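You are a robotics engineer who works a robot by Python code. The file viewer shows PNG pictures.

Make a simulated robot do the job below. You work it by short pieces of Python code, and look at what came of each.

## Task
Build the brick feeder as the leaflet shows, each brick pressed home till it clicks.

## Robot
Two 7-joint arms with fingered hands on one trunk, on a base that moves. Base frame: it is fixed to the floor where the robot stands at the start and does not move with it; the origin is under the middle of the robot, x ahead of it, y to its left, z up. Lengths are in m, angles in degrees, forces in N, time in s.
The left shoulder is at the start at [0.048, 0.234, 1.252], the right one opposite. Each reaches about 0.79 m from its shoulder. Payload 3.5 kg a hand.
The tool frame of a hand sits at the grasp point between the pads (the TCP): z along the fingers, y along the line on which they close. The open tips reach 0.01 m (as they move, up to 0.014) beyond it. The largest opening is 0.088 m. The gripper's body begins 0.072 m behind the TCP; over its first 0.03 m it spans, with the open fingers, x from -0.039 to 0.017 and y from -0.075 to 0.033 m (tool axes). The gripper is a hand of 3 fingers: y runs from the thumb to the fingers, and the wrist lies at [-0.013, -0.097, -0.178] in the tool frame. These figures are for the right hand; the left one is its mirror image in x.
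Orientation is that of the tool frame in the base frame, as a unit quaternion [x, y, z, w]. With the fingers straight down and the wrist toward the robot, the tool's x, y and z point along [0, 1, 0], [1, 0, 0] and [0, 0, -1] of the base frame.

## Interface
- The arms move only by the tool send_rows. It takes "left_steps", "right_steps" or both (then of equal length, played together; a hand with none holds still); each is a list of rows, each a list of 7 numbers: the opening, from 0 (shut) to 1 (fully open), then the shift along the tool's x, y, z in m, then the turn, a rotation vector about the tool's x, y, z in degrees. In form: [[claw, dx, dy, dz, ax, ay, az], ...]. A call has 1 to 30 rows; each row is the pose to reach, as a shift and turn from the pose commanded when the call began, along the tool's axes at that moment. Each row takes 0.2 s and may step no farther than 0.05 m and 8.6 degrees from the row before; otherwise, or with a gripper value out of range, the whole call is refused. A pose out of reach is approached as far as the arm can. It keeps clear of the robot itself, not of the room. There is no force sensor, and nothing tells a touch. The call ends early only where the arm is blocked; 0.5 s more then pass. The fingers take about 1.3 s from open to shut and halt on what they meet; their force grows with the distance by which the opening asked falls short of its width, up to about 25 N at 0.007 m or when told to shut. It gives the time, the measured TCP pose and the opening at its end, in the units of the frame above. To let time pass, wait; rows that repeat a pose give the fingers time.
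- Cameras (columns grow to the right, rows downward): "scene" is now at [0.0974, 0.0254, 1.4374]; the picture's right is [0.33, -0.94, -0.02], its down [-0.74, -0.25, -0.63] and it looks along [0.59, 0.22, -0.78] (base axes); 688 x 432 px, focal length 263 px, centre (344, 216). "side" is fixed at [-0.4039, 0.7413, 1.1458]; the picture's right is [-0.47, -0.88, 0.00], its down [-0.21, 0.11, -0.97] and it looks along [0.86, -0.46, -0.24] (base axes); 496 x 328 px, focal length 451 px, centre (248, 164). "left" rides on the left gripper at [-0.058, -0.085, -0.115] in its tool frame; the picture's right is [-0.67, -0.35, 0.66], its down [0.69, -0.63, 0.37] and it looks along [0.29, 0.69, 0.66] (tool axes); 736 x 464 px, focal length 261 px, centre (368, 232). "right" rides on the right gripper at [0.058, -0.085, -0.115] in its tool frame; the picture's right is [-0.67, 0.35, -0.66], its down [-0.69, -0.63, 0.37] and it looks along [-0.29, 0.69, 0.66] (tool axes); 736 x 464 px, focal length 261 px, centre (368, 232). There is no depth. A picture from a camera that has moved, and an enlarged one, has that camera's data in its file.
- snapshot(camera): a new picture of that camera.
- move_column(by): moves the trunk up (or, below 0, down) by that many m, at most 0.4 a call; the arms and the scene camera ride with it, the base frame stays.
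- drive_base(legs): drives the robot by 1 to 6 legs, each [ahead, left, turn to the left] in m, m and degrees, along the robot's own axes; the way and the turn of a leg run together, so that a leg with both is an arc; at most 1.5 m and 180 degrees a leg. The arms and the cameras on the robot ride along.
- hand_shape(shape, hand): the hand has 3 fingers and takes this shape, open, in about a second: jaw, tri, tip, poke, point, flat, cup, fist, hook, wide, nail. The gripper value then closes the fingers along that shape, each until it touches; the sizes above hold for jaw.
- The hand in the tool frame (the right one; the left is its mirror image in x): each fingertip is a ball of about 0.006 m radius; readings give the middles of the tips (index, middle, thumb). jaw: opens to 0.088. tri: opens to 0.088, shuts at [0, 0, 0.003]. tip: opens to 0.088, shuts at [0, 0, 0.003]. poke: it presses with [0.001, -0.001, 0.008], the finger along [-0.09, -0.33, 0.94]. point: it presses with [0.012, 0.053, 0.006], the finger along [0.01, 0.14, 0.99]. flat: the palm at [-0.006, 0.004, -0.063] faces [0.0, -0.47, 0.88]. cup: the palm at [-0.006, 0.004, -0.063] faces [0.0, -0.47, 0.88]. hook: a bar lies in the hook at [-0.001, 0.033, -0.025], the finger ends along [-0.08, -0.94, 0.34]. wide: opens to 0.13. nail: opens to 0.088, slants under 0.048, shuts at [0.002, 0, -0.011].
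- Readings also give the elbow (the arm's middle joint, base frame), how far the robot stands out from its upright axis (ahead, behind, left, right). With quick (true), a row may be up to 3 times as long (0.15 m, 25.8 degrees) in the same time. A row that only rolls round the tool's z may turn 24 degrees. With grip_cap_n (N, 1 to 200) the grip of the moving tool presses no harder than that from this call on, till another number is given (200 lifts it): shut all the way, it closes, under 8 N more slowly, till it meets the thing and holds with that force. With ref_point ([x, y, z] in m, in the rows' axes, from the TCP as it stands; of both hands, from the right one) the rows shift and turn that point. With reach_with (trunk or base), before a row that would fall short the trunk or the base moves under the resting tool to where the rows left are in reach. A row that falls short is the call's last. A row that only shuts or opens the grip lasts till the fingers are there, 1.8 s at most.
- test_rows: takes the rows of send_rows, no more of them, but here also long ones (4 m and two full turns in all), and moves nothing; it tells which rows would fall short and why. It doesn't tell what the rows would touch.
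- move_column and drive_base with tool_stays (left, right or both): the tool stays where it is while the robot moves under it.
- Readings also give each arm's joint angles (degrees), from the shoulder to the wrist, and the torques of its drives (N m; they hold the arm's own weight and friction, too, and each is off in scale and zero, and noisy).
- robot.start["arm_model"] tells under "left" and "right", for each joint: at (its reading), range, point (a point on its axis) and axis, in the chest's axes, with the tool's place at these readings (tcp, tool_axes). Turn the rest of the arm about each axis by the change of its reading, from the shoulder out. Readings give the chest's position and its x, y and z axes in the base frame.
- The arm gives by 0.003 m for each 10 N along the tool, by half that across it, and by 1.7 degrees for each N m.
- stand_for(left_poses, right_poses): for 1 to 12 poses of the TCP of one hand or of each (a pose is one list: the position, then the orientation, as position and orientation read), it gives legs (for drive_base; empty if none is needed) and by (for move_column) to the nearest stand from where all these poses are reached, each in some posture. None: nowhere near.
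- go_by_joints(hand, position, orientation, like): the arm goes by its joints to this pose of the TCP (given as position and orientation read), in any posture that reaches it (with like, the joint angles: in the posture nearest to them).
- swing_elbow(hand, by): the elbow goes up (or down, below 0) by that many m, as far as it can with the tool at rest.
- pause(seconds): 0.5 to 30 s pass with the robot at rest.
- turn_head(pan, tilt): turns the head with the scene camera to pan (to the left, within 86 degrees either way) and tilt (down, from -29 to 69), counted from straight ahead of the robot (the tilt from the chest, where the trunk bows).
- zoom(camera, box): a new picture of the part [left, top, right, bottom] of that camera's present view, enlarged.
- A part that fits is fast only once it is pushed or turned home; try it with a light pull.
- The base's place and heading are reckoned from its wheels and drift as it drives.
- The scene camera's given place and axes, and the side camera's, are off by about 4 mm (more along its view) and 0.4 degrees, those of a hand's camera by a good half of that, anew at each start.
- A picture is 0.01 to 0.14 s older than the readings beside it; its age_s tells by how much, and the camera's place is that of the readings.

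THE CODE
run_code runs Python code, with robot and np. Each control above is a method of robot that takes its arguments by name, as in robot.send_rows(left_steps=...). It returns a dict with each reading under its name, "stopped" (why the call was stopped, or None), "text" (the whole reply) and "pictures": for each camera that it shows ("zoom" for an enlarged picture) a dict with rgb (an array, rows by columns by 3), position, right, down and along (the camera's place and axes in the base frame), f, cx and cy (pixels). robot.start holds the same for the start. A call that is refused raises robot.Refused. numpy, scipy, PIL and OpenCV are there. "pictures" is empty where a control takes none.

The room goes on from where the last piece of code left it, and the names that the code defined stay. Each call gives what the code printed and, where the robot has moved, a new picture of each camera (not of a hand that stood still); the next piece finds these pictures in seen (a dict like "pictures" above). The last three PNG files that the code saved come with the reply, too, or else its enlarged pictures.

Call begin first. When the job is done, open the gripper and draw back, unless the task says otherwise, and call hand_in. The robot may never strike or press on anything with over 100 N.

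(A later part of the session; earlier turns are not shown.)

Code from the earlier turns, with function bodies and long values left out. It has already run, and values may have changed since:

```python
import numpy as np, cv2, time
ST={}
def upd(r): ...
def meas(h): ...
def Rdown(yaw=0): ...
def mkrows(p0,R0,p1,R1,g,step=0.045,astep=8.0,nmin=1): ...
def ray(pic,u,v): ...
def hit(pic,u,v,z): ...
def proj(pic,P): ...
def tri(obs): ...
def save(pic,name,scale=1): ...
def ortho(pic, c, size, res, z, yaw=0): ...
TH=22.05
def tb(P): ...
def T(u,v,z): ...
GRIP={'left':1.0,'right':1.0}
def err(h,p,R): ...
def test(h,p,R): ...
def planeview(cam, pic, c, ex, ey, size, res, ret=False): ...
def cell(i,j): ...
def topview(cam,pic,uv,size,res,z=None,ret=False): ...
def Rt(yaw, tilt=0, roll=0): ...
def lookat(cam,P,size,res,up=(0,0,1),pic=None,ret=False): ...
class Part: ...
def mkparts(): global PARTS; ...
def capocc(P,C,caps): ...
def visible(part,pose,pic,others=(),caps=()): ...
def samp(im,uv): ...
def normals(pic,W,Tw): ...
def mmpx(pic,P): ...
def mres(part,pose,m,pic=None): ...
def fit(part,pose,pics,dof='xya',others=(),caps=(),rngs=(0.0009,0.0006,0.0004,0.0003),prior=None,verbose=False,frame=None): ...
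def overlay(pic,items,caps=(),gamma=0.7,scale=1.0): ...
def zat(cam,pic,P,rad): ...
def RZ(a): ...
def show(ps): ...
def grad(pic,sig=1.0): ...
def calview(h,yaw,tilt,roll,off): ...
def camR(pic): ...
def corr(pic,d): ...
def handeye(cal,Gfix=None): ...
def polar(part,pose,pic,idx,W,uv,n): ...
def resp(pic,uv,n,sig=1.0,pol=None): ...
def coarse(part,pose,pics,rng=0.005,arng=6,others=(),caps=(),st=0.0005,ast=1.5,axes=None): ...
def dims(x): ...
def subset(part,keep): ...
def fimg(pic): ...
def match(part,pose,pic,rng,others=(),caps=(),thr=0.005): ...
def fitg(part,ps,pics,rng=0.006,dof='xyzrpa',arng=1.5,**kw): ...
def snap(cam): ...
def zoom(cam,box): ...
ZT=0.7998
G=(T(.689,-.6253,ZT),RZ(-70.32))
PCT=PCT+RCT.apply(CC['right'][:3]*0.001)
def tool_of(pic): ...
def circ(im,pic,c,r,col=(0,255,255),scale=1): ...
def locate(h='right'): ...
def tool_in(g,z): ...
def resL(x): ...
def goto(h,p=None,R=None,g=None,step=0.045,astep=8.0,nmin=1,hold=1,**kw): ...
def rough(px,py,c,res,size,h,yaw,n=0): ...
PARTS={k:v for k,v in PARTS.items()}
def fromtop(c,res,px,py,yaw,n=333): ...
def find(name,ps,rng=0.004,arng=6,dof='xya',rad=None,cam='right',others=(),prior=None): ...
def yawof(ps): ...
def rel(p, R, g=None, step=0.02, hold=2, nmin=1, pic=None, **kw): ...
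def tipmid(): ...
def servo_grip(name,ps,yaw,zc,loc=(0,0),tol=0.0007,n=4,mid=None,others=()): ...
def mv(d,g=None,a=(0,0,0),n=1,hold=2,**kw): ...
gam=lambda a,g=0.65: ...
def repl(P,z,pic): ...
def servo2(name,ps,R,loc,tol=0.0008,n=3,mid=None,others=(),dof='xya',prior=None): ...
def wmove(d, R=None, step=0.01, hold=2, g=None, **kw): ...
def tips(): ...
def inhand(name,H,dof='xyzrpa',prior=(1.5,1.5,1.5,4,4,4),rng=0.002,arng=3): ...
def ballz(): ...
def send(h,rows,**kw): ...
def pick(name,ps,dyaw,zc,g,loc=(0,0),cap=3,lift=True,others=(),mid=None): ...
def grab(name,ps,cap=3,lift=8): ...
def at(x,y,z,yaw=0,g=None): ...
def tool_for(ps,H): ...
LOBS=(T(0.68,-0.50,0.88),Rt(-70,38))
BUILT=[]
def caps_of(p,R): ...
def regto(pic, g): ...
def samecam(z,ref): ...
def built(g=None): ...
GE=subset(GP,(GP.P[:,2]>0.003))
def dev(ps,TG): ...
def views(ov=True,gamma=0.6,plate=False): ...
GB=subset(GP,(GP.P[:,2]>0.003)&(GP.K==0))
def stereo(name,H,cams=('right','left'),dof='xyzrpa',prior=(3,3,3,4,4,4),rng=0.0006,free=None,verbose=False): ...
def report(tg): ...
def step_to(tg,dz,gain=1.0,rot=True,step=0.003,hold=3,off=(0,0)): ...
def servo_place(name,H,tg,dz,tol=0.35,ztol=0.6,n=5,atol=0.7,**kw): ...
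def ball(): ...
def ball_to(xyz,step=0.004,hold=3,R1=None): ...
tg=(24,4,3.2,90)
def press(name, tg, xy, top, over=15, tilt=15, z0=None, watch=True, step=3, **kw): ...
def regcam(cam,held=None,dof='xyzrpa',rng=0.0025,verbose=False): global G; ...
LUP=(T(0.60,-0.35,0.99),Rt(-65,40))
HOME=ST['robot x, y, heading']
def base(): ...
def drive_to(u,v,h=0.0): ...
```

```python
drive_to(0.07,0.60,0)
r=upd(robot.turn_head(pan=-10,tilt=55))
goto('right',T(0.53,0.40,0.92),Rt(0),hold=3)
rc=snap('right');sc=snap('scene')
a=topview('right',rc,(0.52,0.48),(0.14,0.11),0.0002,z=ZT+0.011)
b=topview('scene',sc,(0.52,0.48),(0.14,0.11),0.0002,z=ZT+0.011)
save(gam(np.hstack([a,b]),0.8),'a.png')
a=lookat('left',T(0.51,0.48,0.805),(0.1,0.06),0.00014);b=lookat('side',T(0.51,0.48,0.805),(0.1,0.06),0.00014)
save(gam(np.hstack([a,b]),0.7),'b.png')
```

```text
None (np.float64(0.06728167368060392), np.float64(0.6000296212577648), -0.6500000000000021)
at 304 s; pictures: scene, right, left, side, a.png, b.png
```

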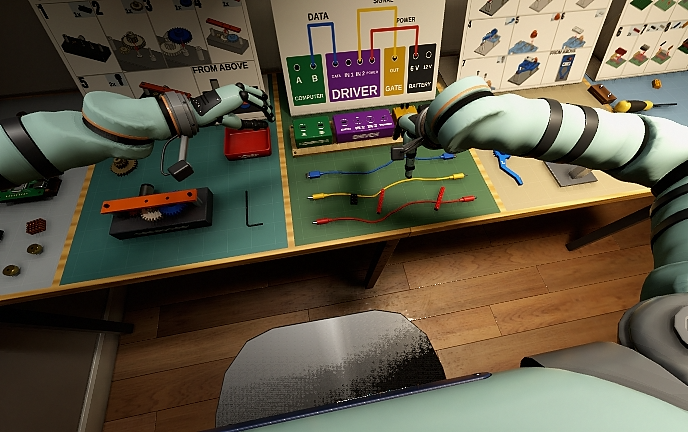

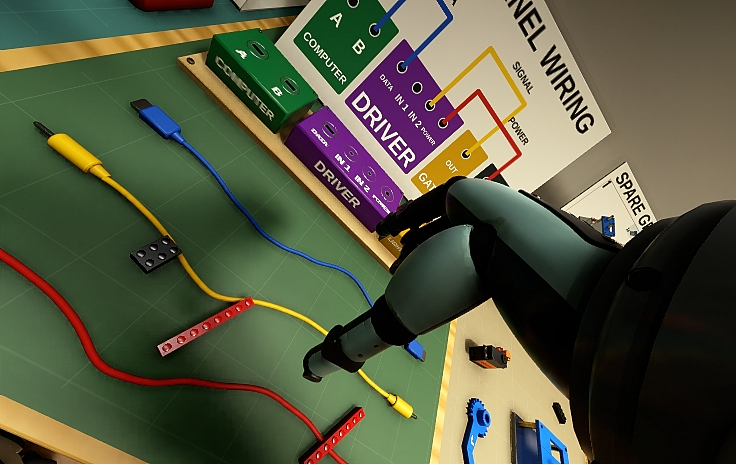

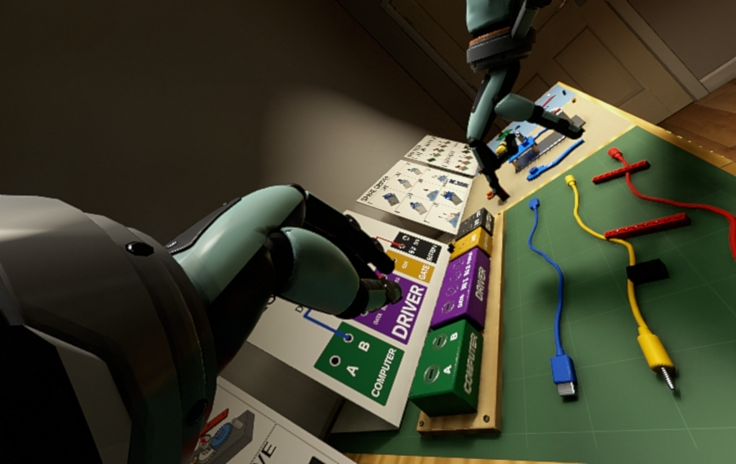

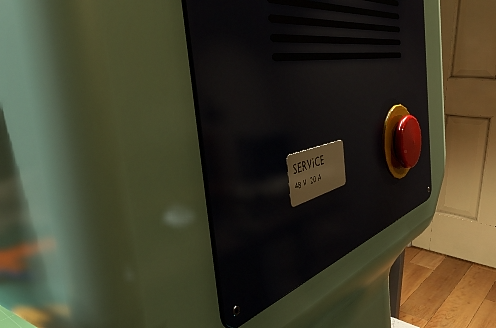

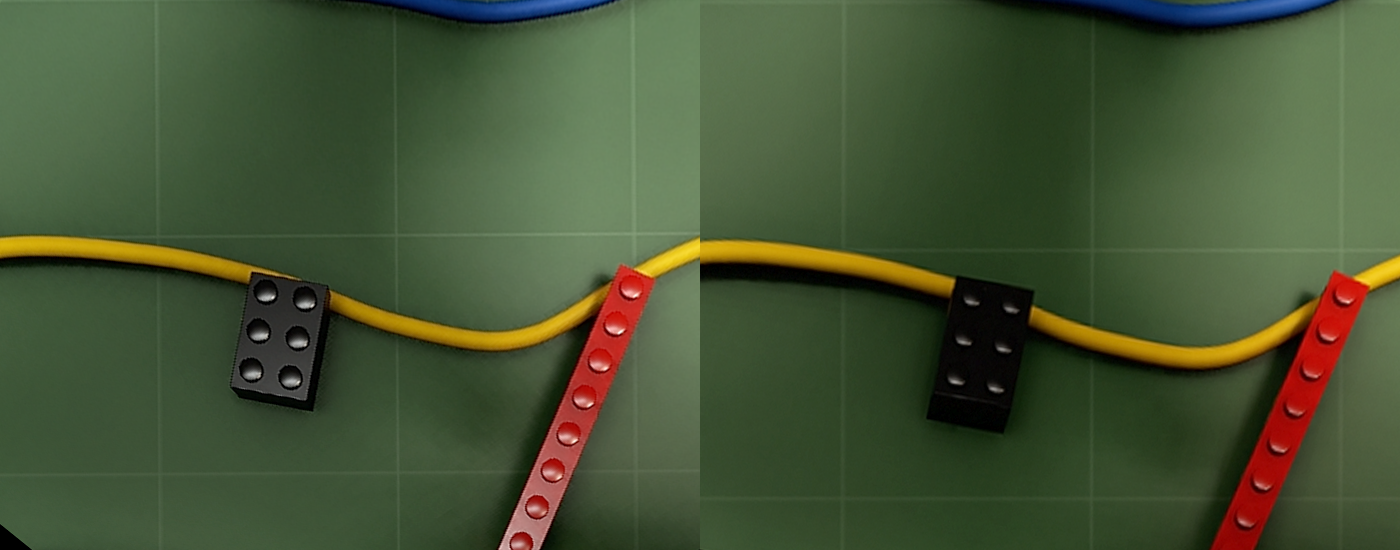

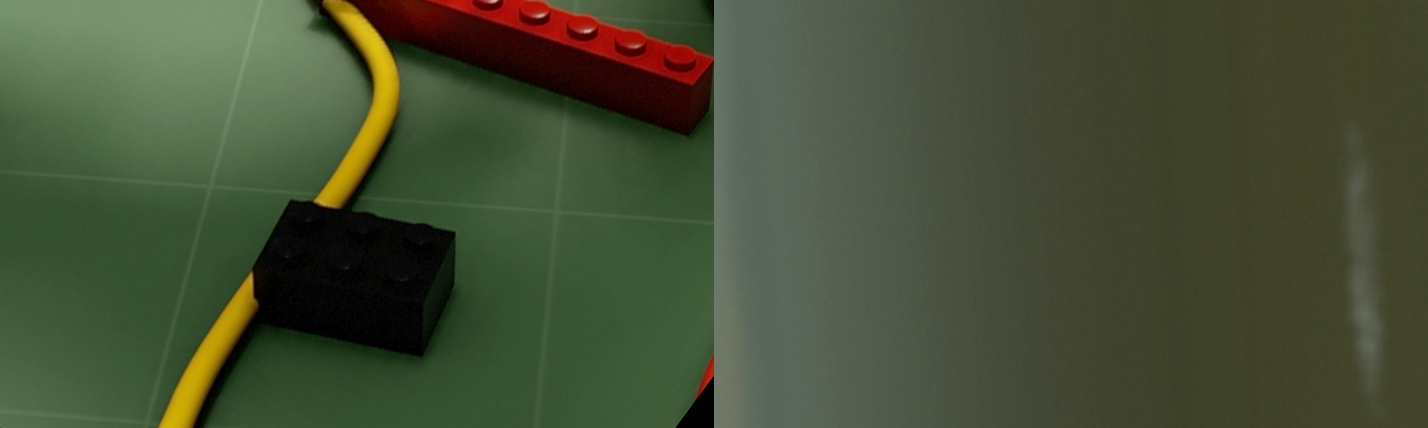

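```python
K2=(T(0.52-(335-275)*0.0002,0.48-(279-350)*0.0002,ZT),RZ(-9.5))
K2=find('k23',K2,rng=0.004,arng=3)
K2=pick('k23',K2,0,0.0075,0.39);i1=find.im;print(ST['right_joint angles'])
H=grab('k23',K2)
save(np.hstack([i1,find.im]),'a.png')
```

```text
fit [0.09 0.17 0.   0.   0.   0.54] [(340, 348, 0.083)] sd [0.04 0.04 0.29]
k23 uvz [508.41 494.43 799.8 ] yaw -10.46 pitch 0.00 roll 0.00
fit [0.45 0.24 0.   0.   0.   0.99] [(283, 324, 0.107)] sd [0.06 0.05 0.37]
k23 uvz [507.89 496.2  799.8 ] yaw -10.22 pitch 0.00 roll 0.00
to go [2.33 0.27 1.49] [ 0.24  0.14 -0.48]
fit [-0.28  0.17  0.    0.    0.   -0.13] [(262, 301, 0.071)] sd [0.07 0.04 0.35]
k23 uvz [508.47 496.25 799.8 ] yaw -10.36 pitch 0.00 roll 0.00
to go [-0.26 -1.4   0.11] [-0.28 -0.36  0.24]
fit [0.17 0.21 0.   0.   0.   0.82] [(257, 300, 0.089)] sd [0.07 0.04 0.35]
k23 uvz [508.44 496.26 799.8 ] yaw -10.29 pitch 0.00 roll 0.00
to go [-0.34 -1.36 14.21] [-0.28 -0.36  0.17]
fit [-0.19  0.14  0.    0.    0.   -0.26] [(292, 344, 0.116)] sd [0.04 0.04 0.28]
k23 uvz [507.93 495.22 799.8 ] yaw -10.55 pitch 0.00 roll 0.00
to go [1.16 0.6  0.25] [0.22 0.14 0.32]
fit [ 0.43 -0.26  0.    0.    0.   -0.8 ] [(288, 343, 0.048)] sd [0.04 0.03 0.23]
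k23 uvz [509.39 493.69 799.8 ] yaw -10.59 pitch 0.00 roll 0.00
to go [-1.51  1.59  1.97] [-0.36  0.3  -0.21]
[53.2, 40.6, -66.8, 118.6, 58.0, -115.2, 129.1]
313.1 0.0155 [[0.0006, 0.0143, 0.0037], [-0.0078, -0.0027, -0.0433], [-0.0006, -0.0162, 0.0027]]
expected in hand [-1.29    0.7732 12.8522]
314.2 0.0153 [[0.0006, 0.0143, 0.0037], [-0.0081, -0.0034, -0.0442], [-0.0006, -0.0162, 0.0027]]
fit [-0.01 -0.1  -0.04 -0.08  0.1  -0.7 ] [(175, 236, 0.041)] sd [0.29 0.13 0.29 0.56 0.48 0.25]
in hand [-1.5463  0.2628 13.1551] 0.0153 uvz [510.37 494.49 806.35] yaw -11.29 pitch 0.17 roll 0.02
at 314 s; pictures: scene, right, side, a.png
```

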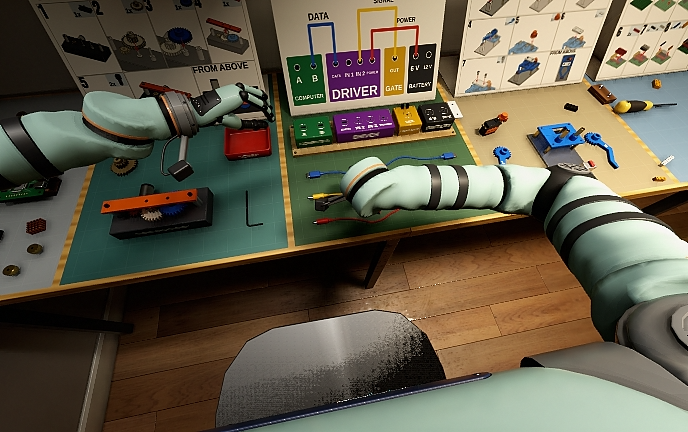

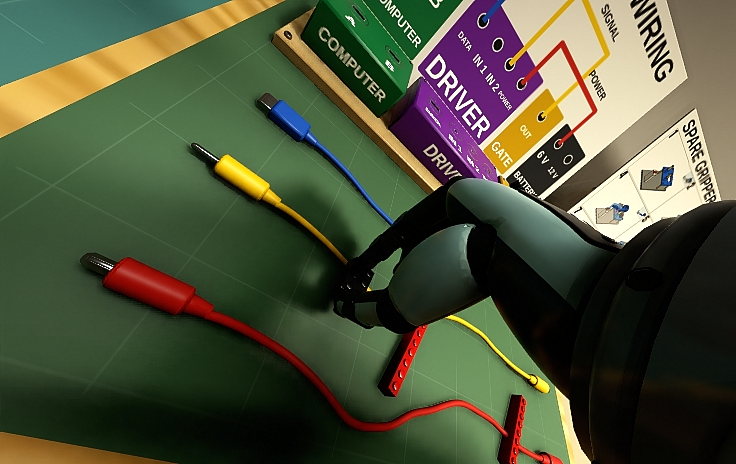

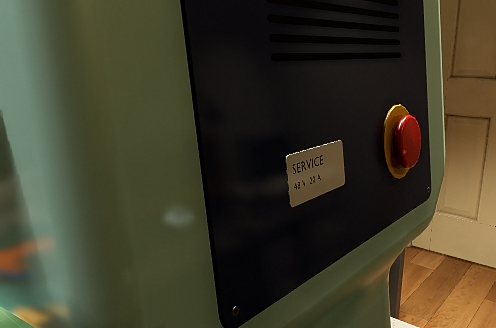

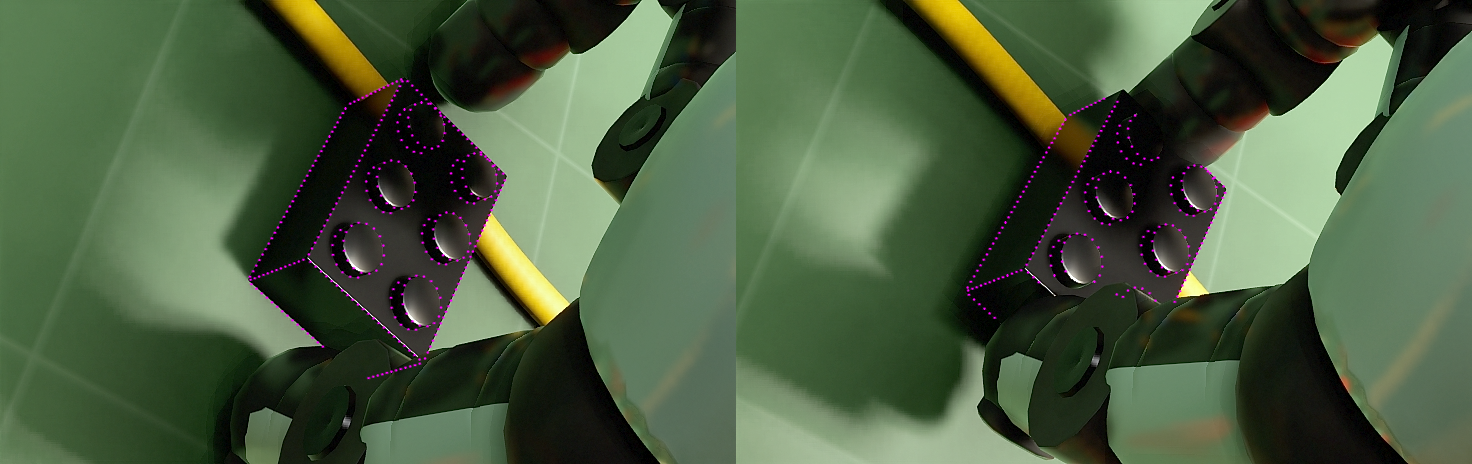

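```python
def inhand(name,H,dof='xyzrpa',prior=(1.5,1.5,1.5,4,4,4),rng=0.002,arng=3):
    q=PARTS[name];pic=snap('right');p,R=tool_of(pic);ps=(p+R.apply(H[0]),R*H[1])
    z=zat('right',pic,ps[0]+ps[1].apply([0,0,q.h/2]),np.hypot(q.a,q.b)+0.008);p,R=tool_of(z);ps=(p+R.apply(H[0]),R*H[1]);caps=caps_of(p,R)
    d=ps[0]-z['position'];d/=np.linalg.norm(d);a=np.cross(d,[0,0,1]);a/=np.linalg.norm(a)
    if rng: ps=coarse(q,ps,[z],rng=rng,arng=arng,caps=caps,st=0.0004,axes=[a,np.cross(d,a)])
    g=fitg(q,ps,[z],rng=0,dof=dof,caps=caps,prior=prior,verbose=False)
    find.z=z;find.caps=caps;find.im=overlay(z,[(q,g)],caps)
    h=R.inv().apply(g[0]-p);dr=h-PCT;tm=tipmid();h2=h+dr*(tm[1]-h[1])/dr[1]
    print('in hand',np.round(h*1000,2),'by tips',np.round(h2*1000,2),'grip height %.1f'%((h2[2]-tm[2])*1000),show(g))
    inhand.ps=(p+R.apply(h2),g[1]);return (h2,R.inv()*g[1])
H=inhand('k23',H)
wmove([0,0,-7.5],step=0.002);mv([0,0,0],g=0.37,hold=1);wmove([0,0,-1.5])
p,R=tool_of(snap('right'));K2=find('k23',K2,rng=0.003,arng=1.5);print(R.inv().apply(K2[0]-p)*1000)
H=grab('k23',K2)
save(find.im,'a.png')
```

```text
in hand [-1.6   0.33 13.24] by tips [-0.73 -0.95 11.42] grip height 8.2 uvz [510.43 494.43 806.26] yaw -11.32 pitch 0.21 roll -0.03
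fit [0.35 0.25 0.   0.   0.   0.63] [(277, 326, 0.078)] sd [0.04 0.04 0.28]
k23 uvz [507.87 495.12 799.8 ] yaw -10.72 pitch 0.00 roll 0.00
[-0.332  -0.8117 10.2563]
319.4 0.0179 [[-0.0006, 0.0148, 0.0034], [-0.0062, -0.0031, -0.0437], [0.0005, -0.0187, 0.0033]]
expected in hand [-0.1475 -1.0117 10.7679]
320.5 0.0174 [[-0.0006, 0.0148, 0.0034], [-0.0062, -0.0031, -0.0437], [0.0005, -0.0187, 0.0033]]
in hand [-0.24 -1.46 11.3 ] by tips [ 0.09 -1.95 10.6 ] grip height 7.3 uvz [506.23 495.61 806.03] yaw -10.46 pitch 0.54 roll 1.03
at 321 s; pictures: scene, side, a.png
```

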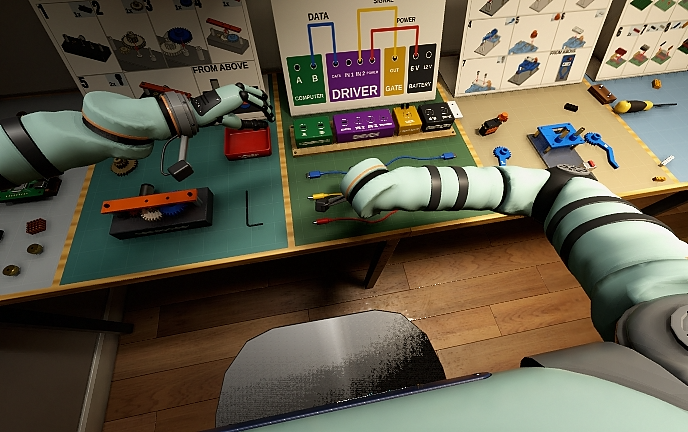

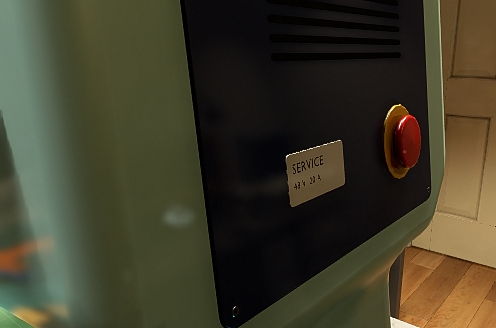

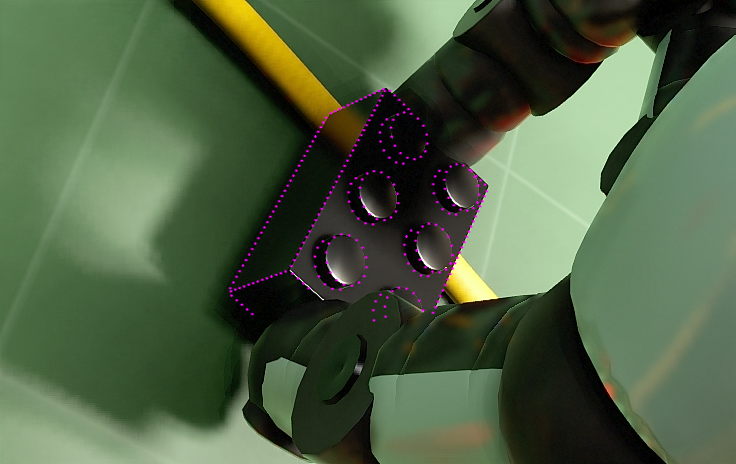

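```python
wmove([0,0,40],step=0.01)
goto('right',T(0.58,0.42,0.93),Rt(5),step=0.02,astep=4);tips()
drive_to(0.075,0.10,0);tips()
drive_to(0.08,-0.41,0);tips()
r=upd(robot.turn_head(pan=-8,tilt=52))
H=inhand('k23',H)
rc=snap('right')
a=topview('right',rc,(0.685,-0.63),(0.16,0.16),0.00024,z=ZT+0.0032);save(a,'a.png');print(tb(meas('right')[0]))
```

```text
324.0 0.0174 [[-0.0006, 0.0148, 0.0034], [-0.0062, -0.0031, -0.0437], [0.0005, -0.0187, 0.0033]]
None (np.float64(0.0788352671445847), np.float64(0.11285889709828803), 0.05000000000000071)
327.4 0.0174 [[-0.0006, 0.0148, 0.0034], [-0.0071, -0.0026, -0.0455], [0.0005, -0.0187, 0.0033]]
None (np.float64(0.07741225336315177), np.float64(-0.3991575040372399), -0.3500000000000014)
330.6 0.0174 [[-0.0006, 0.0148, 0.0034], [-0.0071, -0.0026, -0.0455], [0.0005, -0.0187, 0.0033]]
in hand [-0.11 -1.46 11.4 ] by tips [ 0.21 -1.95 10.7 ] grip height 7.4 uvz [ 592.81 -579.29  918.39] yaw 4.90 pitch -0.03 roll 0.50
[ 0.5939 -0.5793  0.9294]
at 332 s; pictures: scene, right, left, side, a.png
```

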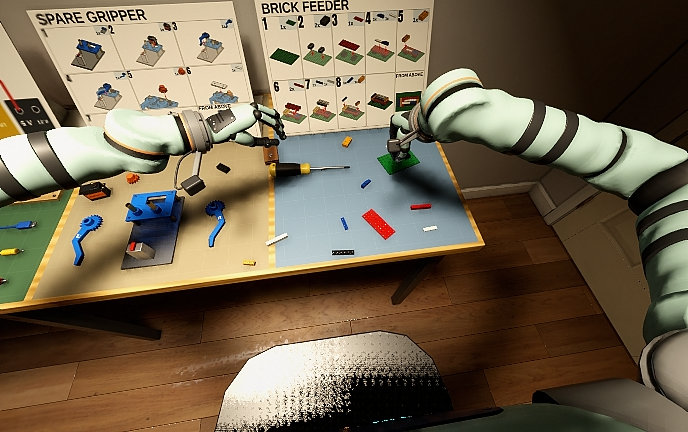

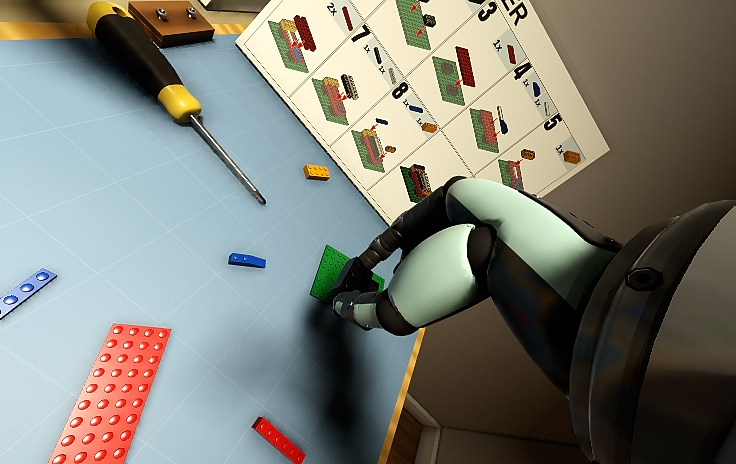

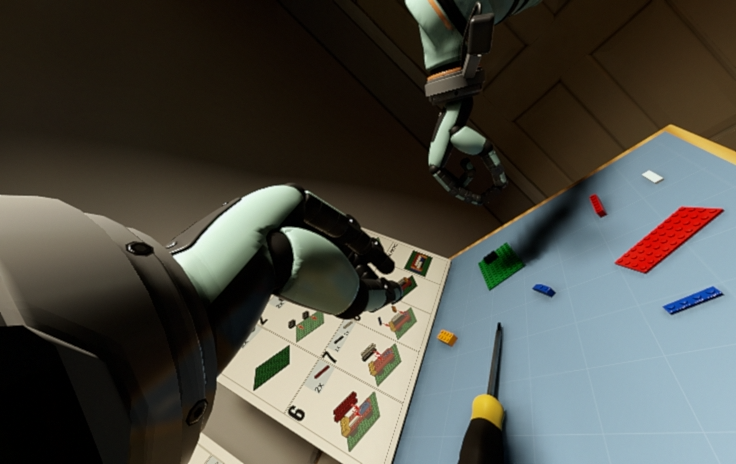

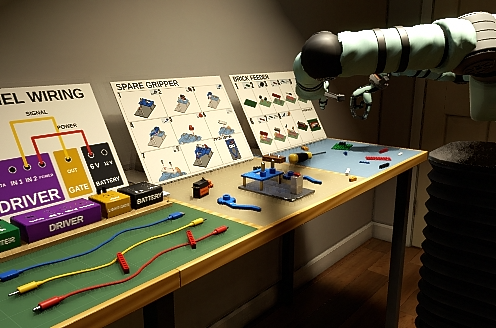

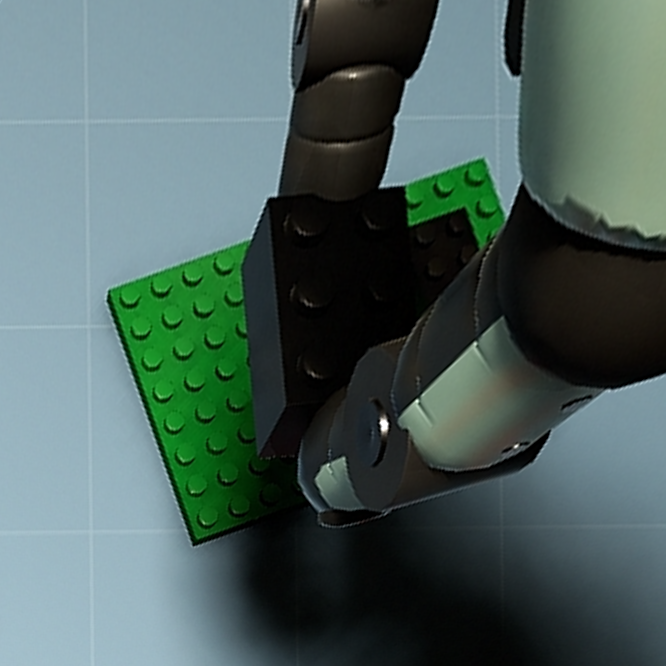

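```python
G=(T(0.681,-0.632,ZT),RZ(-70.5))
def hover(name,H,tg,dz=12):
    p,R=tool_for(at(*tg),H)
    goto('right',p+[0,0,0.045],R,step=0.02,astep=5);goto('right',p+[0,0,dz*0.001],R,step=0.01,hold=3)
tg=(-24,4,3.2,90)
hover('k23',H,tg,14)
goto('left',T(0.66,-0.46,0.93),LOBS[1],step=0.03);goto('left',*LOBS,step=0.02,hold=3)
H=stereo('k23',H,rng=0.0015);report(tg)
H=servo_place('k23',H,tg,3.0)
save(np.vstack([views(plate=True),views()]),'a.png')
```

```text
base now uvz [ 681.91 -633.82  799.8 ] yaw -70.69 pitch 0.00 roll 0.00
dev [-0.72  1.78 14.18] rot [-0.56 -0.72  0.12] | hand [-0.   -1.58 11.21] [0.06, 0.17] j1 13.1 j6 0.27
dev [-0.72  1.78 14.18] rot [-0.56 -0.72  0.12] | hand [-0.   -1.58 11.21] [0.06, 0.17] j1 13.1 j6 0.27
dev [1.   0.86 1.83] rot [-0.24  0.32  1.58] | hand [-0.46 -1.53 11.46] [0.09, 0.17] j1 13.3 j6 0.26
dev [0.3  0.81 2.79] rot [ 0.38  0.71 -0.04] | hand [-0.36 -1.46 11.47] [0.08, 0.21] j1 12.9 j6 0.28
dev [-0.25 -0.74  3.13] rot [-0.23 -0.31 -0.14] | hand [-0.36 -1.54 11.44] [0.1, 0.19] j1 13.1 j6 0.27
dev [-0.25 -0.79  3.24] rot [-0.3  -0.77 -0.11] | hand [-0.35 -1.6  11.34] [0.11, 0.17] j1 13.1 j6 0.24
dev [0.59 0.33 3.2 ] rot [ 0.02  0.61 -0.09] | hand [-0.41 -1.44 11.55] [0.08, 0.21] j1 12.9 j6 0.23
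at 343 s; pictures: scene, right, left, side, a.png
```

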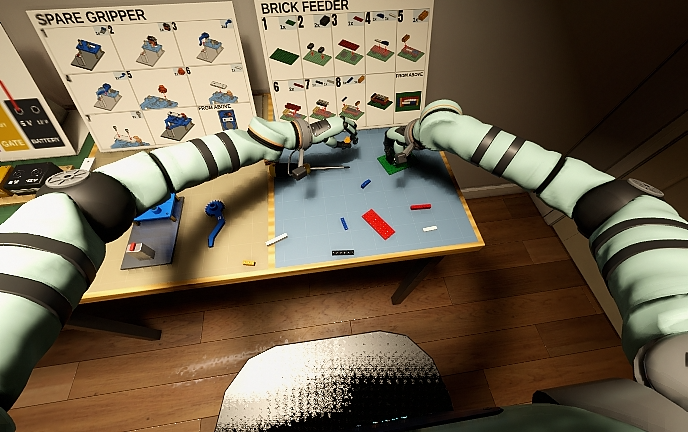

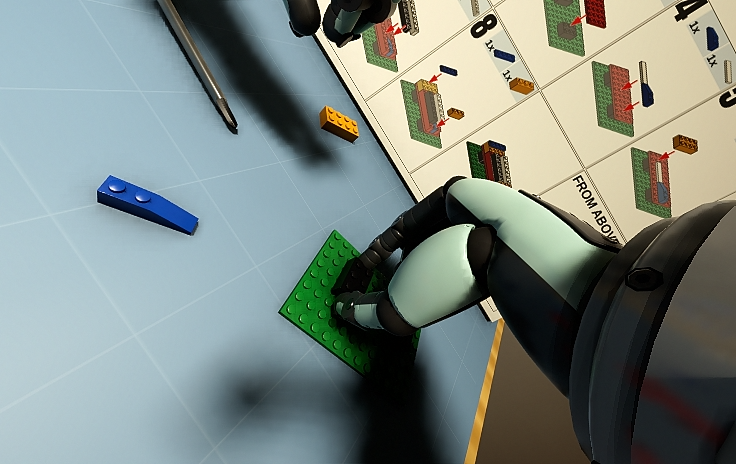

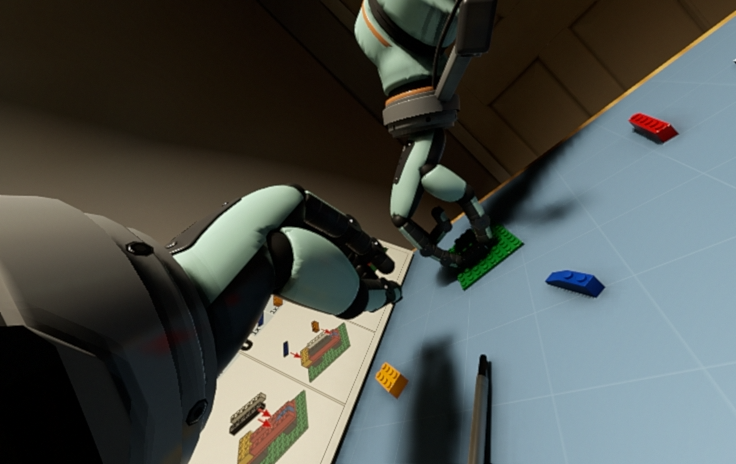

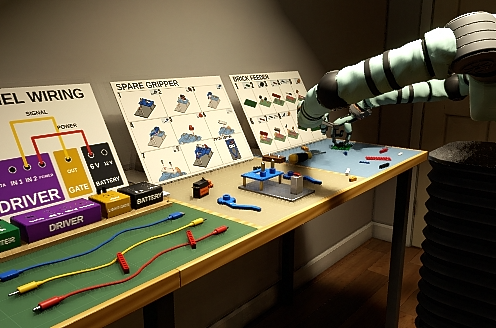

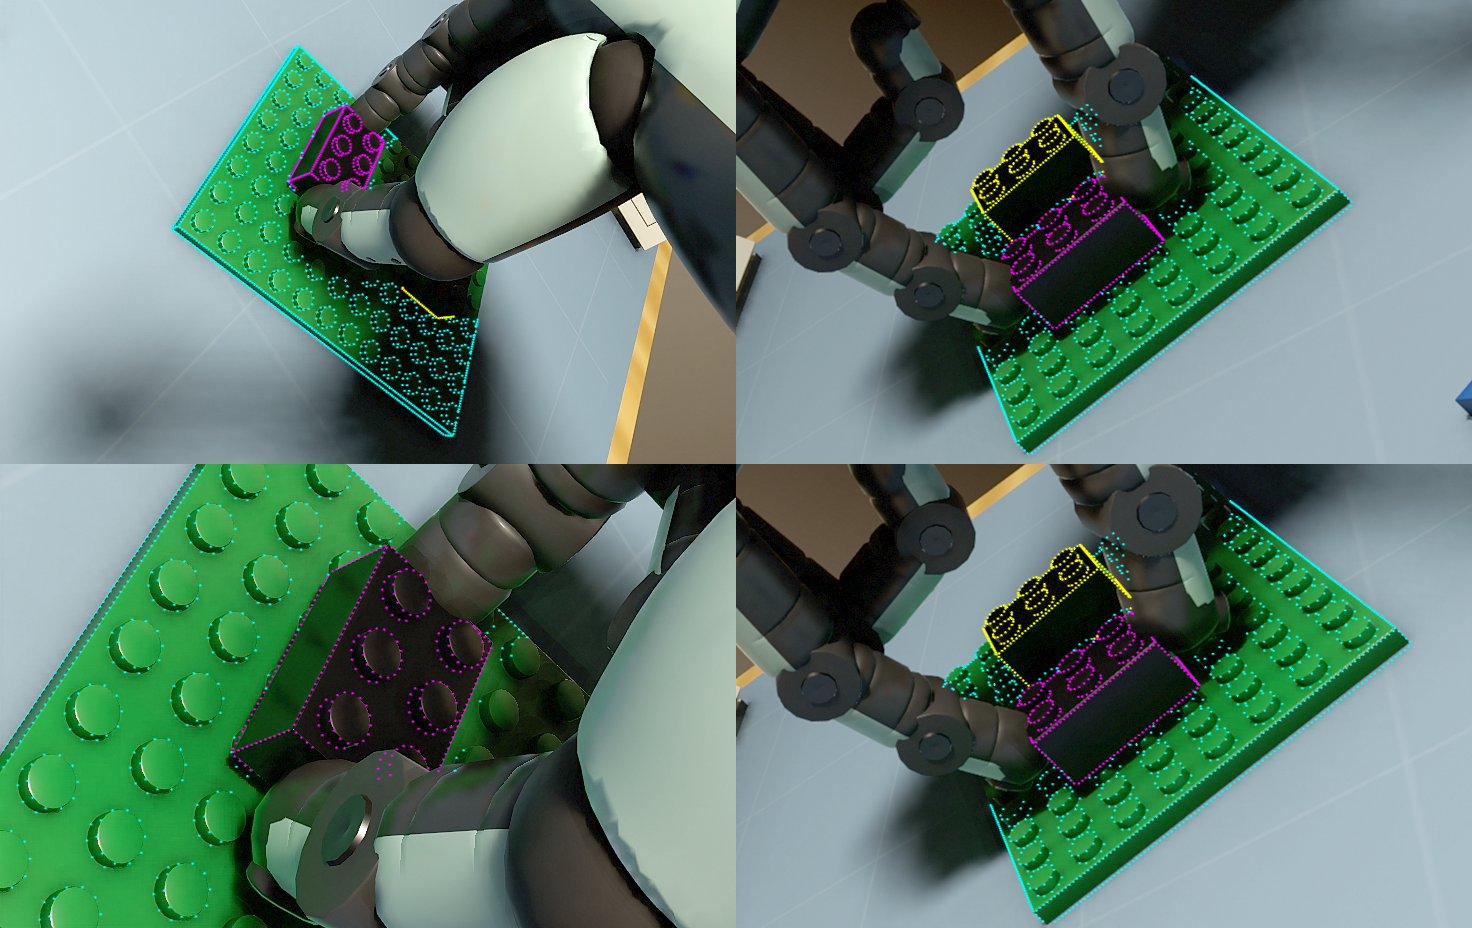

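```python
def seat(name,H,tg,n=8,zs=1.45,**kw):
    over=0
    for i in range(n):
        d,a=dev(stereo.ps,at(*tg));e=np.hypot(*d[:2])
        if d[2]<zs and e<0.3 and abs(a[2])<0.8: print('seated');return H,True
        dz=-0.8 if (e<0.75 or d[2]>3.2) else (0 if d[2]>1.95 else 0.3)
        if dz<0 and d[2]<1.9:
            over+=0.8
            if over>2.5: print('does not go in');return H,False
        step_to(tg,d[2]+dz,rot=abs(a[2])>0.6,gain=0.75 if dz==0 else 0.9);H=stereo(name,H,**kw);report(tg)
    return H,False
H,ok=seat('k23',H,tg)
tips();print(show(stereo.Z[1][2]))
save(np.vstack([views(),views(False)]),'a.png')
```

```text
dev [-0.26 -0.26  2.4 ] rot [-0.    0.31 -0.12] | hand [-0.34 -1.57 11.4 ] [0.09, 0.2] j1 13.1 j6 0.24
dev [ 0.24 -0.33  1.61] rot [-0.12  0.62 -0.16] | hand [-0.28 -1.63 11.32] [0.07, 0.19] j1 13.0 j6 0.24
dev [-0.89  0.17  1.95] rot [ 0.21 -0.14 -2.91] | hand [ 0.42 -1.5  11.32] [0.07, 0.13] j1 12.8 j6 0.24
dev [0.58 0.52 2.09] rot [0.14 0.54 1.61] | hand [ 0.05 -1.57 11.34] [0.07, 0.15] j1 13.0 j6 0.26
dev [0.11 0.6  2.09] rot [-0.28  0.6   0.36] | hand [-0.05 -1.54 11.4 ] [0.07, 0.2] j1 12.9 j6 0.28
base now uvz [ 679.93 -634.4   799.8 ] yaw -70.32 pitch 0.00 roll 0.00
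dev [-0.11 -0.01  1.32] rot [-0.11  0.58 -0.2 ] | hand [-0.07 -1.44 11.17] [0.06, 0.2] j1 12.4 j6 0.12
seated
348.5 0.0174 [[-0.0006, 0.0159, 0.0043], [-0.0071, -0.0026, -0.0455], [0.0005, -0.0181, 0.0033]]
uvz [ 680.43 -633.4   799.98] yaw -70.19 pitch -0.04 roll -0.04
at 349 s; pictures: scene, side, a.png
```

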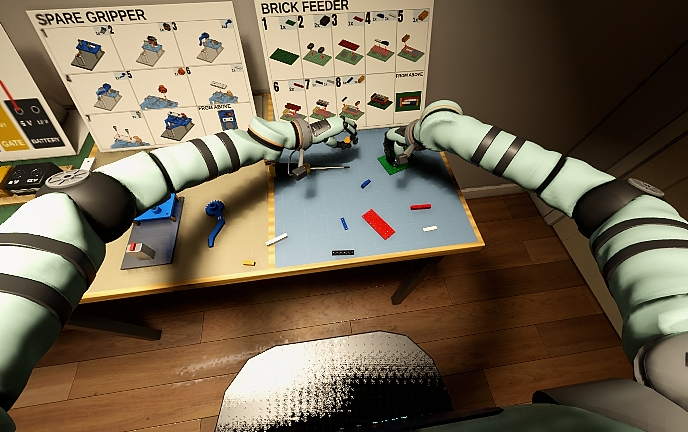

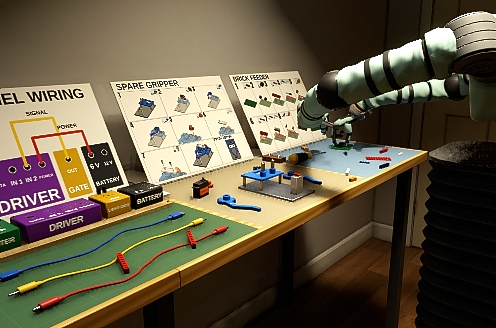

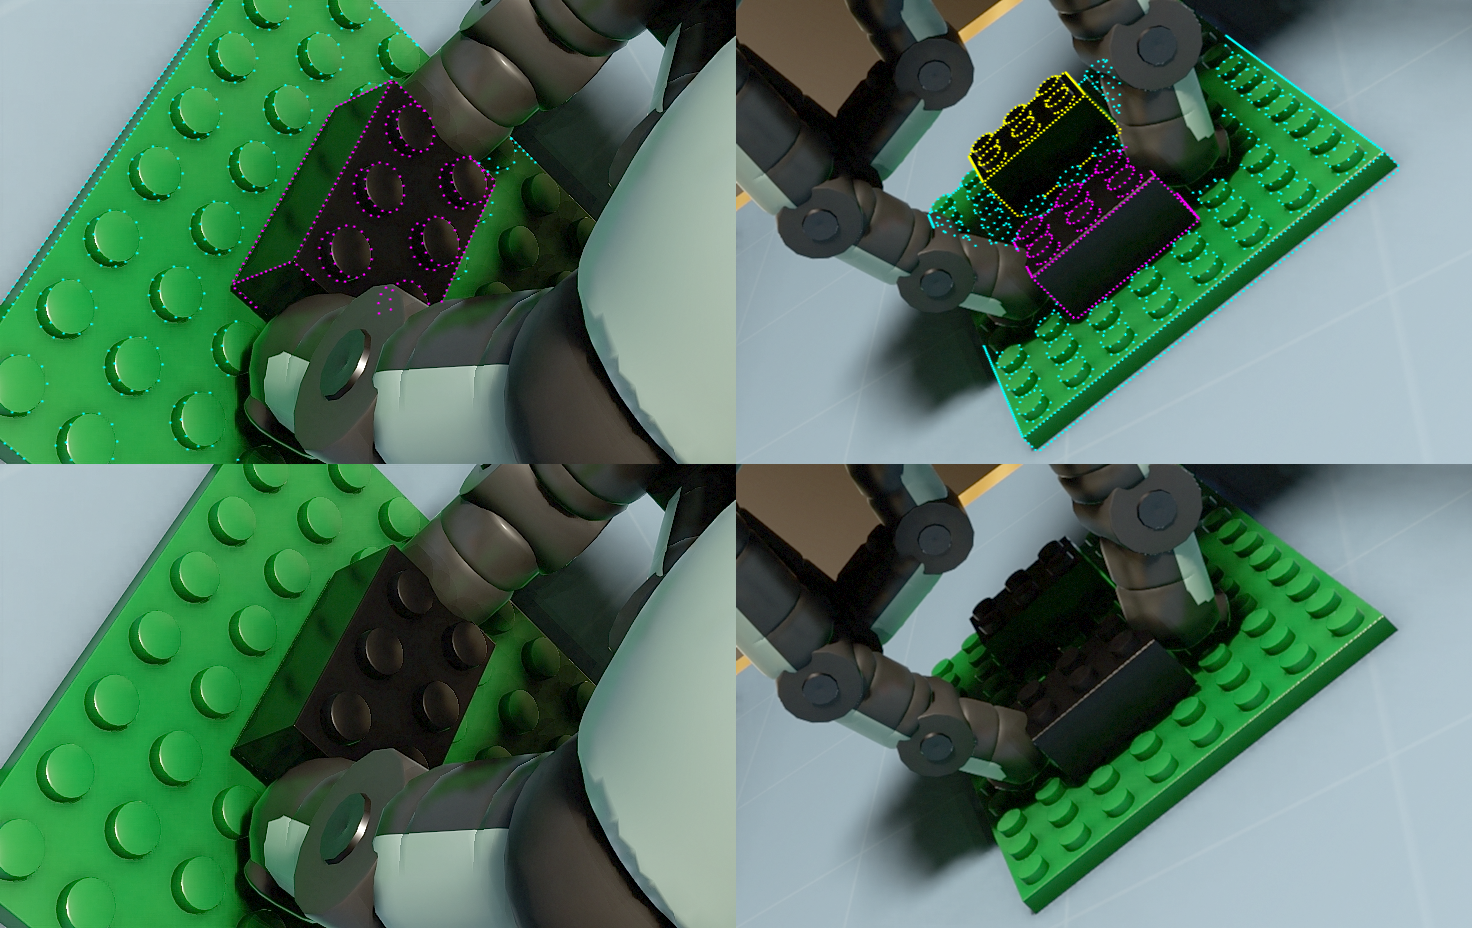

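```python
def up(t): return (t[0],t[1],t[2]+1.3,t[3])
mv([0,0,0],g=0.33,hold=1);tips();stereo('k23',None,free=up(tg));report(tg);print(show(stereo.Z[1][2]))
mv([0,0,-25],n=6,hold=1);stereo('k23',None,free=up(tg));report(tg);print(show(stereo.Z[1][2]))
def poke():
    upd(robot.hand_shape(shape='poke',hand='right'));GRIP['right']=1.0;mv([0,0,0],hold=4,grip_cap_n=200)
def press(name,tg,xy,top,over=15,tilt=15,z0=0.5,watch=True,step=3,stop=None,uwatch=False,**kw):
    fr=(tg[0],tg[1],tg[2]+z0,tg[3])
    for i in range(4):
        b=ball()
        if i and np.hypot(b[0]-xy[0],b[1]-xy[1])<0.7 and abs(b[2]-top-8.5)<1.5: break
        ball_to((xy[0],xy[1],top+8.5+(2 if i==0 else 0)),R1=Rt(yawof(G)+90,tilt));stereo(name,None,free=fr,**kw)
    b=ball();print('ball',np.round(b,2));gap=b[2]-6-top;tot=0;Rw=stereo.tool[1].inv()
    while tot<gap+over-0.01:
        s=min(step+(gap if tot==0 else 0),gap+over-tot);mv(Rw.apply([0,0,-s]),n=max(1,int(s/1.0)),hold=2);tot+=s
        if watch:
            stereo(name,None,free=fr,**kw);d,a=report(tg);b=ball();fr=(tg[0],tg[1],tg[2]+float(np.clip(d[2],0,1.5)),tg[3]);print('     over %.1f ball'%(tot-gap),np.round(b,2),ST['right_fingertips'][0])
            if np.hypot(b[0]-xy[0],b[1]-xy[1])>3.5: print('finger slid');break
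            if stop is not None and d[2]<stop and np.hypot(*a[:2])<0.8: break
    press.im=views(False);left=tot+2
    while left>0.01:
        s=min(left,3 if uwatch else 25);mv(Rw.apply([0,0,s]),n=int(np.ceil(s/1.0)),hold=2);left-=s
        if uwatch: stereo(name,None,free=fr,**kw);print('   up',round(left,1),np.round(ball(),2),ST['right_fingertips'][0],show(stereo.Z[1][2]),ST['right_joint torques'][0])
    stereo(name,None,free=fr,**kw);return report(tg)
poke();stereo('k23',None,free=up(tg));report(tg)
press('k23',tg,(-24,4),15.8,over=15,z0=1.3,stop=0.1,uwatch=True)
save(np.vstack([press.im,views()]),'a.png')
```

```text
349.9 0.0276 [[0.0005, 0.0205, 0.0043], [-0.0073, -0.003, -0.0416], [-0.0003, -0.0222, 0.0033]]
dev [-0.07 -0.01  1.35] rot [-0.1  -0.   -0.12] | hand [-0.01 -2.03 10.78] [0.07, 0.21] j1 12.9 j6 0.19
uvz [ 679.91 -633.7   799.91] yaw -70.05 pitch -0.03 roll -0.05
dev [-0.09 -0.1   1.52] rot [-0.14 -0.29 -0.28] | hand [-0.31 -3.45 34.66] [0.08, 0.12] j1 13.3 j6 0.24
uvz [ 679.84 -633.62  799.98] yaw -70.04 pitch -0.05 roll -0.05
dev [-0.07 -0.02  1.39] rot [-0.12  0.03 -0.38] | hand [-0.67 -2.9  35.51] [0.06, 0.19] j1 13.2 j6 0.27
ball [-24.     4.    24.05]
dev [-0.09  0.08  1.11] rot [-0.29  1.36 -0.23] | hand [ 1.78 -4.99 17.08] [0.06, 0.13] j1 9.0 j6 -0.24
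     over 3.0 ball [-24.31   2.93  19.53] [0.0019, -0.0021, 0.0021]
dev [-0.02  0.03  0.98] rot [-3.77  1.48 -0.17] | hand [ 1.75 -4.97 16.94] [0.11, 0.11] j1 7.0 j6 -0.71
     over 6.0 ball [-24.96   6.19  18.9 ] [0.0026, 0.001, 0.0033]
dev [0.05 0.09 0.95] rot [-3.61  0.32 -0.06] | hand [ 1.54 -5.08 16.66] [0.1, 0.11] j1 4.5 j6 -1.08
     over 9.0 ball [-25.11   6.39  18.64] [0.0026, 0.001, 0.0033]
dev [0.03 0.04 0.8 ] rot [-3.42 -0.8  -0.21] | hand [ 1.34 -5.24 16.58] [0.09, 0.13] j1 0.1 j6 -1.63
     over 12.0 ball [-24.33   6.23  19.47] [0.0016, 0.0011, 0.0023]
dev [0.04 0.06 0.08] rot [ 0.28 -0.72 -0.2 ] | hand [ 0.67 -7.67 16.2 ] [0.07, 0.19] j1 -4.6 j6 -2.69
     over 15.0 ball [-25.09   5.55  20.13] [0.0017, -0.0016, 0.0004]
base now uvz [ 672.17 -634.58  799.8 ] yaw -70.35 pitch 0.00 roll 0.00
   up 16.2 [-26.23   6.26  18.98] [0.0039, -0.0076, -0.0004] uvz [ 670.96 -636.16  800.12] yaw -70.11 pitch -0.05 roll -0.03 -0.55
base now uvz [ 669.57 -636.41  799.8 ] yaw -70.61 pitch 0.00 roll 0.00
   up 13.2 [-26.25   5.48  20.37] [0.0043, -0.0086, -0.0023] uvz [ 668.36 -637.28  800.04] yaw -70.47 pitch -0.06 roll -0.04 4.34
base now uvz [ 671.48 -635.82  799.8 ] yaw -70.57 pitch 0.00 roll 0.00
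   up 10.2 [-24.99   5.16  18.95] [0.0026, -0.0084, -0.0005] uvz [ 668.38 -637.58  800.14] yaw -70.50 pitch -0.04 roll -0.03 7.46
base now uvz [ 675.59 -636.94  799.8 ] yaw -70.85 pitch 0.00 roll 0.00
   up 7.2 [-26.05   4.81  19.65] [0.0028, -0.0039, 0.0005] uvz [ 675.24 -635.88  800.46] yaw -70.79 pitch -0.06 roll -0.02 10.08
base now uvz [ 674.71 -636.1   799.8 ] yaw -73.29 pitch 0.00 roll 0.00
   up 4.2 [-24.65   7.06  21.19] [0.0022, -0.0012, 0.0013] uvz [ 674.8  -635.24  800.48] yaw -73.17 pitch -0.06 roll -0.02 11.68
   up 1.2 [-24.31   8.62  22.93] [0.0021, -0.0005, 0.0024] uvz [ 674.77 -635.15  800.56] yaw -73.12 pitch -0.05 roll -0.01 11.67
   up 0.0 [-24.8    7.16  23.92] [0.0025, -0.0015, 0.0026] uvz [ 674.75 -635.09  800.47] yaw -73.13 pitch -0.05 roll -0.01 11.68
dev [-0.09  0.02  0.06] rot [ 0.22 -0.51 -0.14] | hand [ 2.13 -9.96 21.73] [0.06, 0.16] j1 11.7 j6 0.31
at 373 s; pictures: scene, right, side, a.png
```

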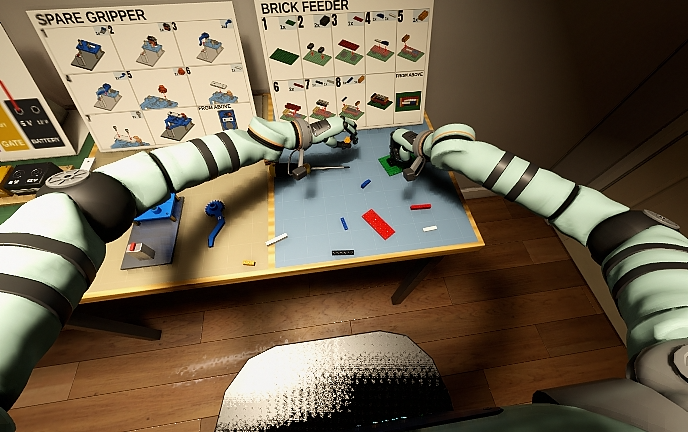

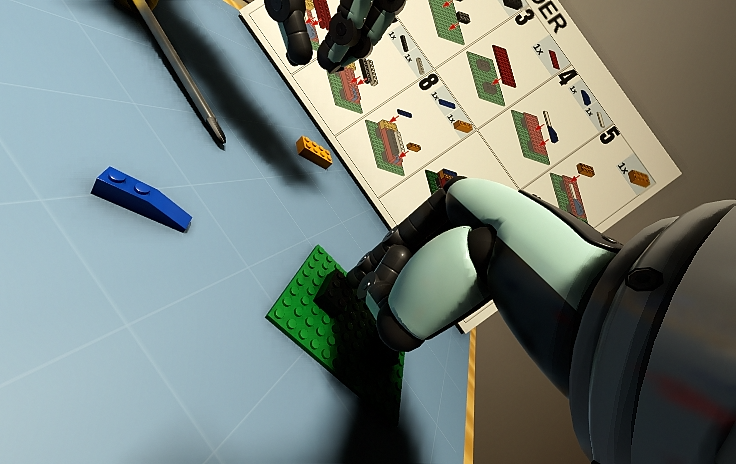

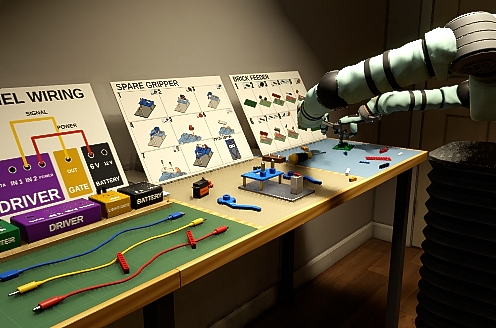

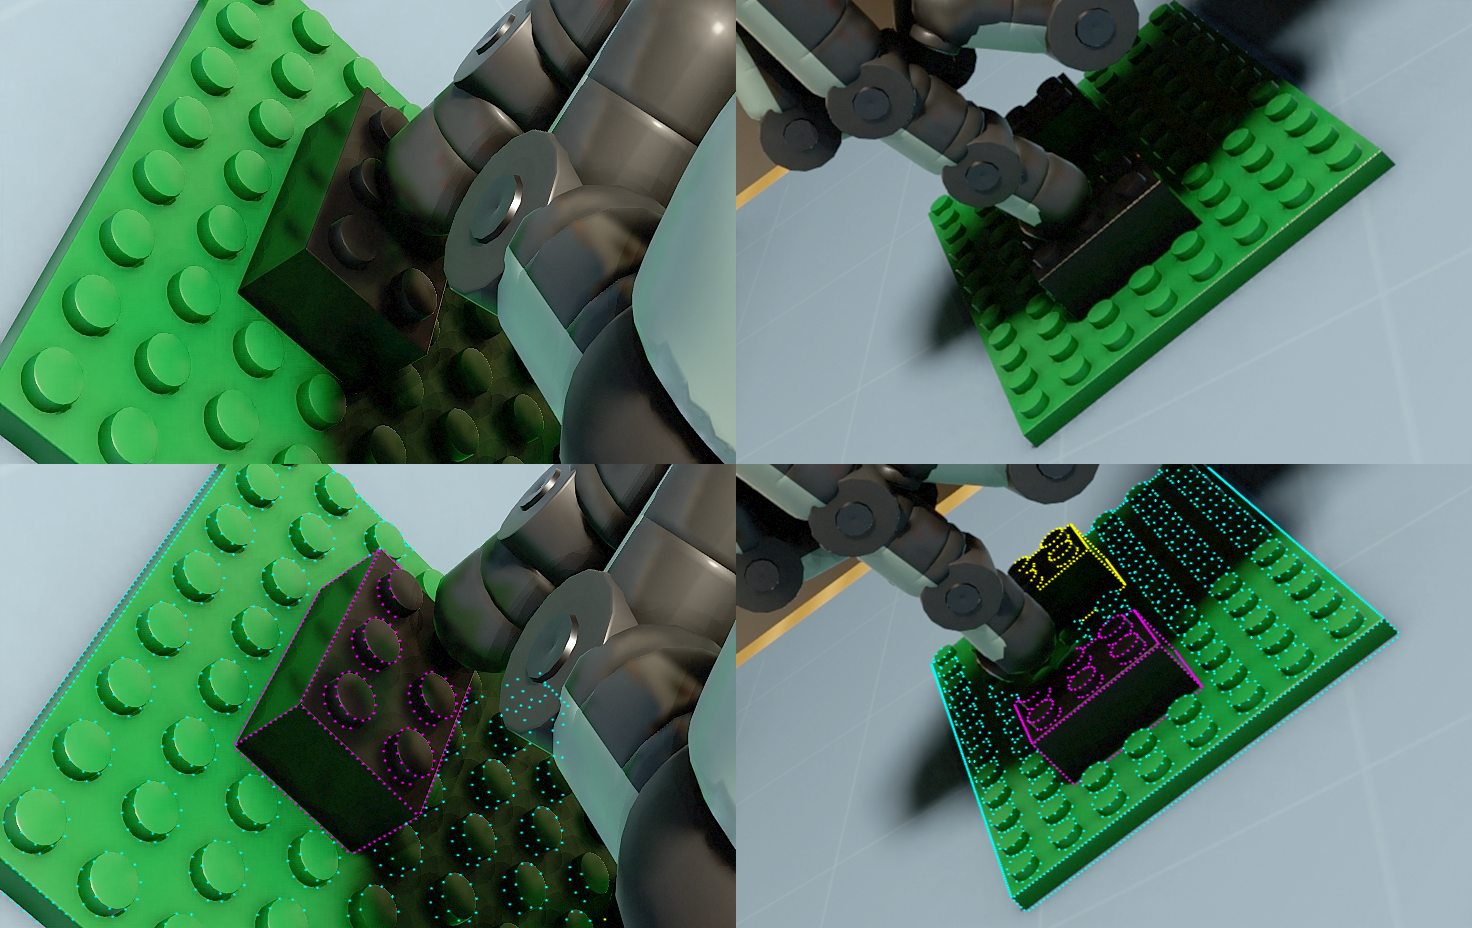

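```python
BUILT.append(('k23',-24,4,3.2,90))
wmove([0,0,60],step=0.02)
LFAR=(T(0.60,-0.22,1.0),Rt(-55,40))
goto('left',T(0.66,-0.46,0.94),LOBS[1],step=0.03);goto('left',*LFAR)
goto('right',T(0.52,-0.62,0.92),Rt(0),hold=3)
RP=find('red',(T(0.53-(453-333)*0.0003+0.004,-0.5-(465-333)*0.0003,ZT),RZ(31.6)),rng=0.012,arng=3)
save(find.im,'a.png')
R=Rt(yawof(RP)-90);print(ST['right_joint angles'])
print(test('right',RP[0]+[0,0,0.08],R))
```

```text
fit [-0.23  0.4   0.    0.    0.    0.83] [(943, 948, 0.169)] sd [0.05 0.06 0.09]
red uvz [ 496.25 -539.32  799.8 ] yaw 32.43 pitch 0.00 roll 0.00
[44.8, 67.3, -41.2, 134.3, 72.0, -100.7, 100.3]
right hand would fall short: row 7, 8 (row 7: the arm would meet the robot's body; short by 0.006 m and 4.0 degrees; another posture of the arm reaches the last pose; with reach_with the robot looks for a place from which the rows are in reach)
right fingertips at the last pose, as now bent (base frame): [[0.664, -0.313, 0.879], [0.656, -0.319, 0.919], [0.664, -0.309, 0.915]]
at 379 s; pictures: scene, right, left, side, a.png
```

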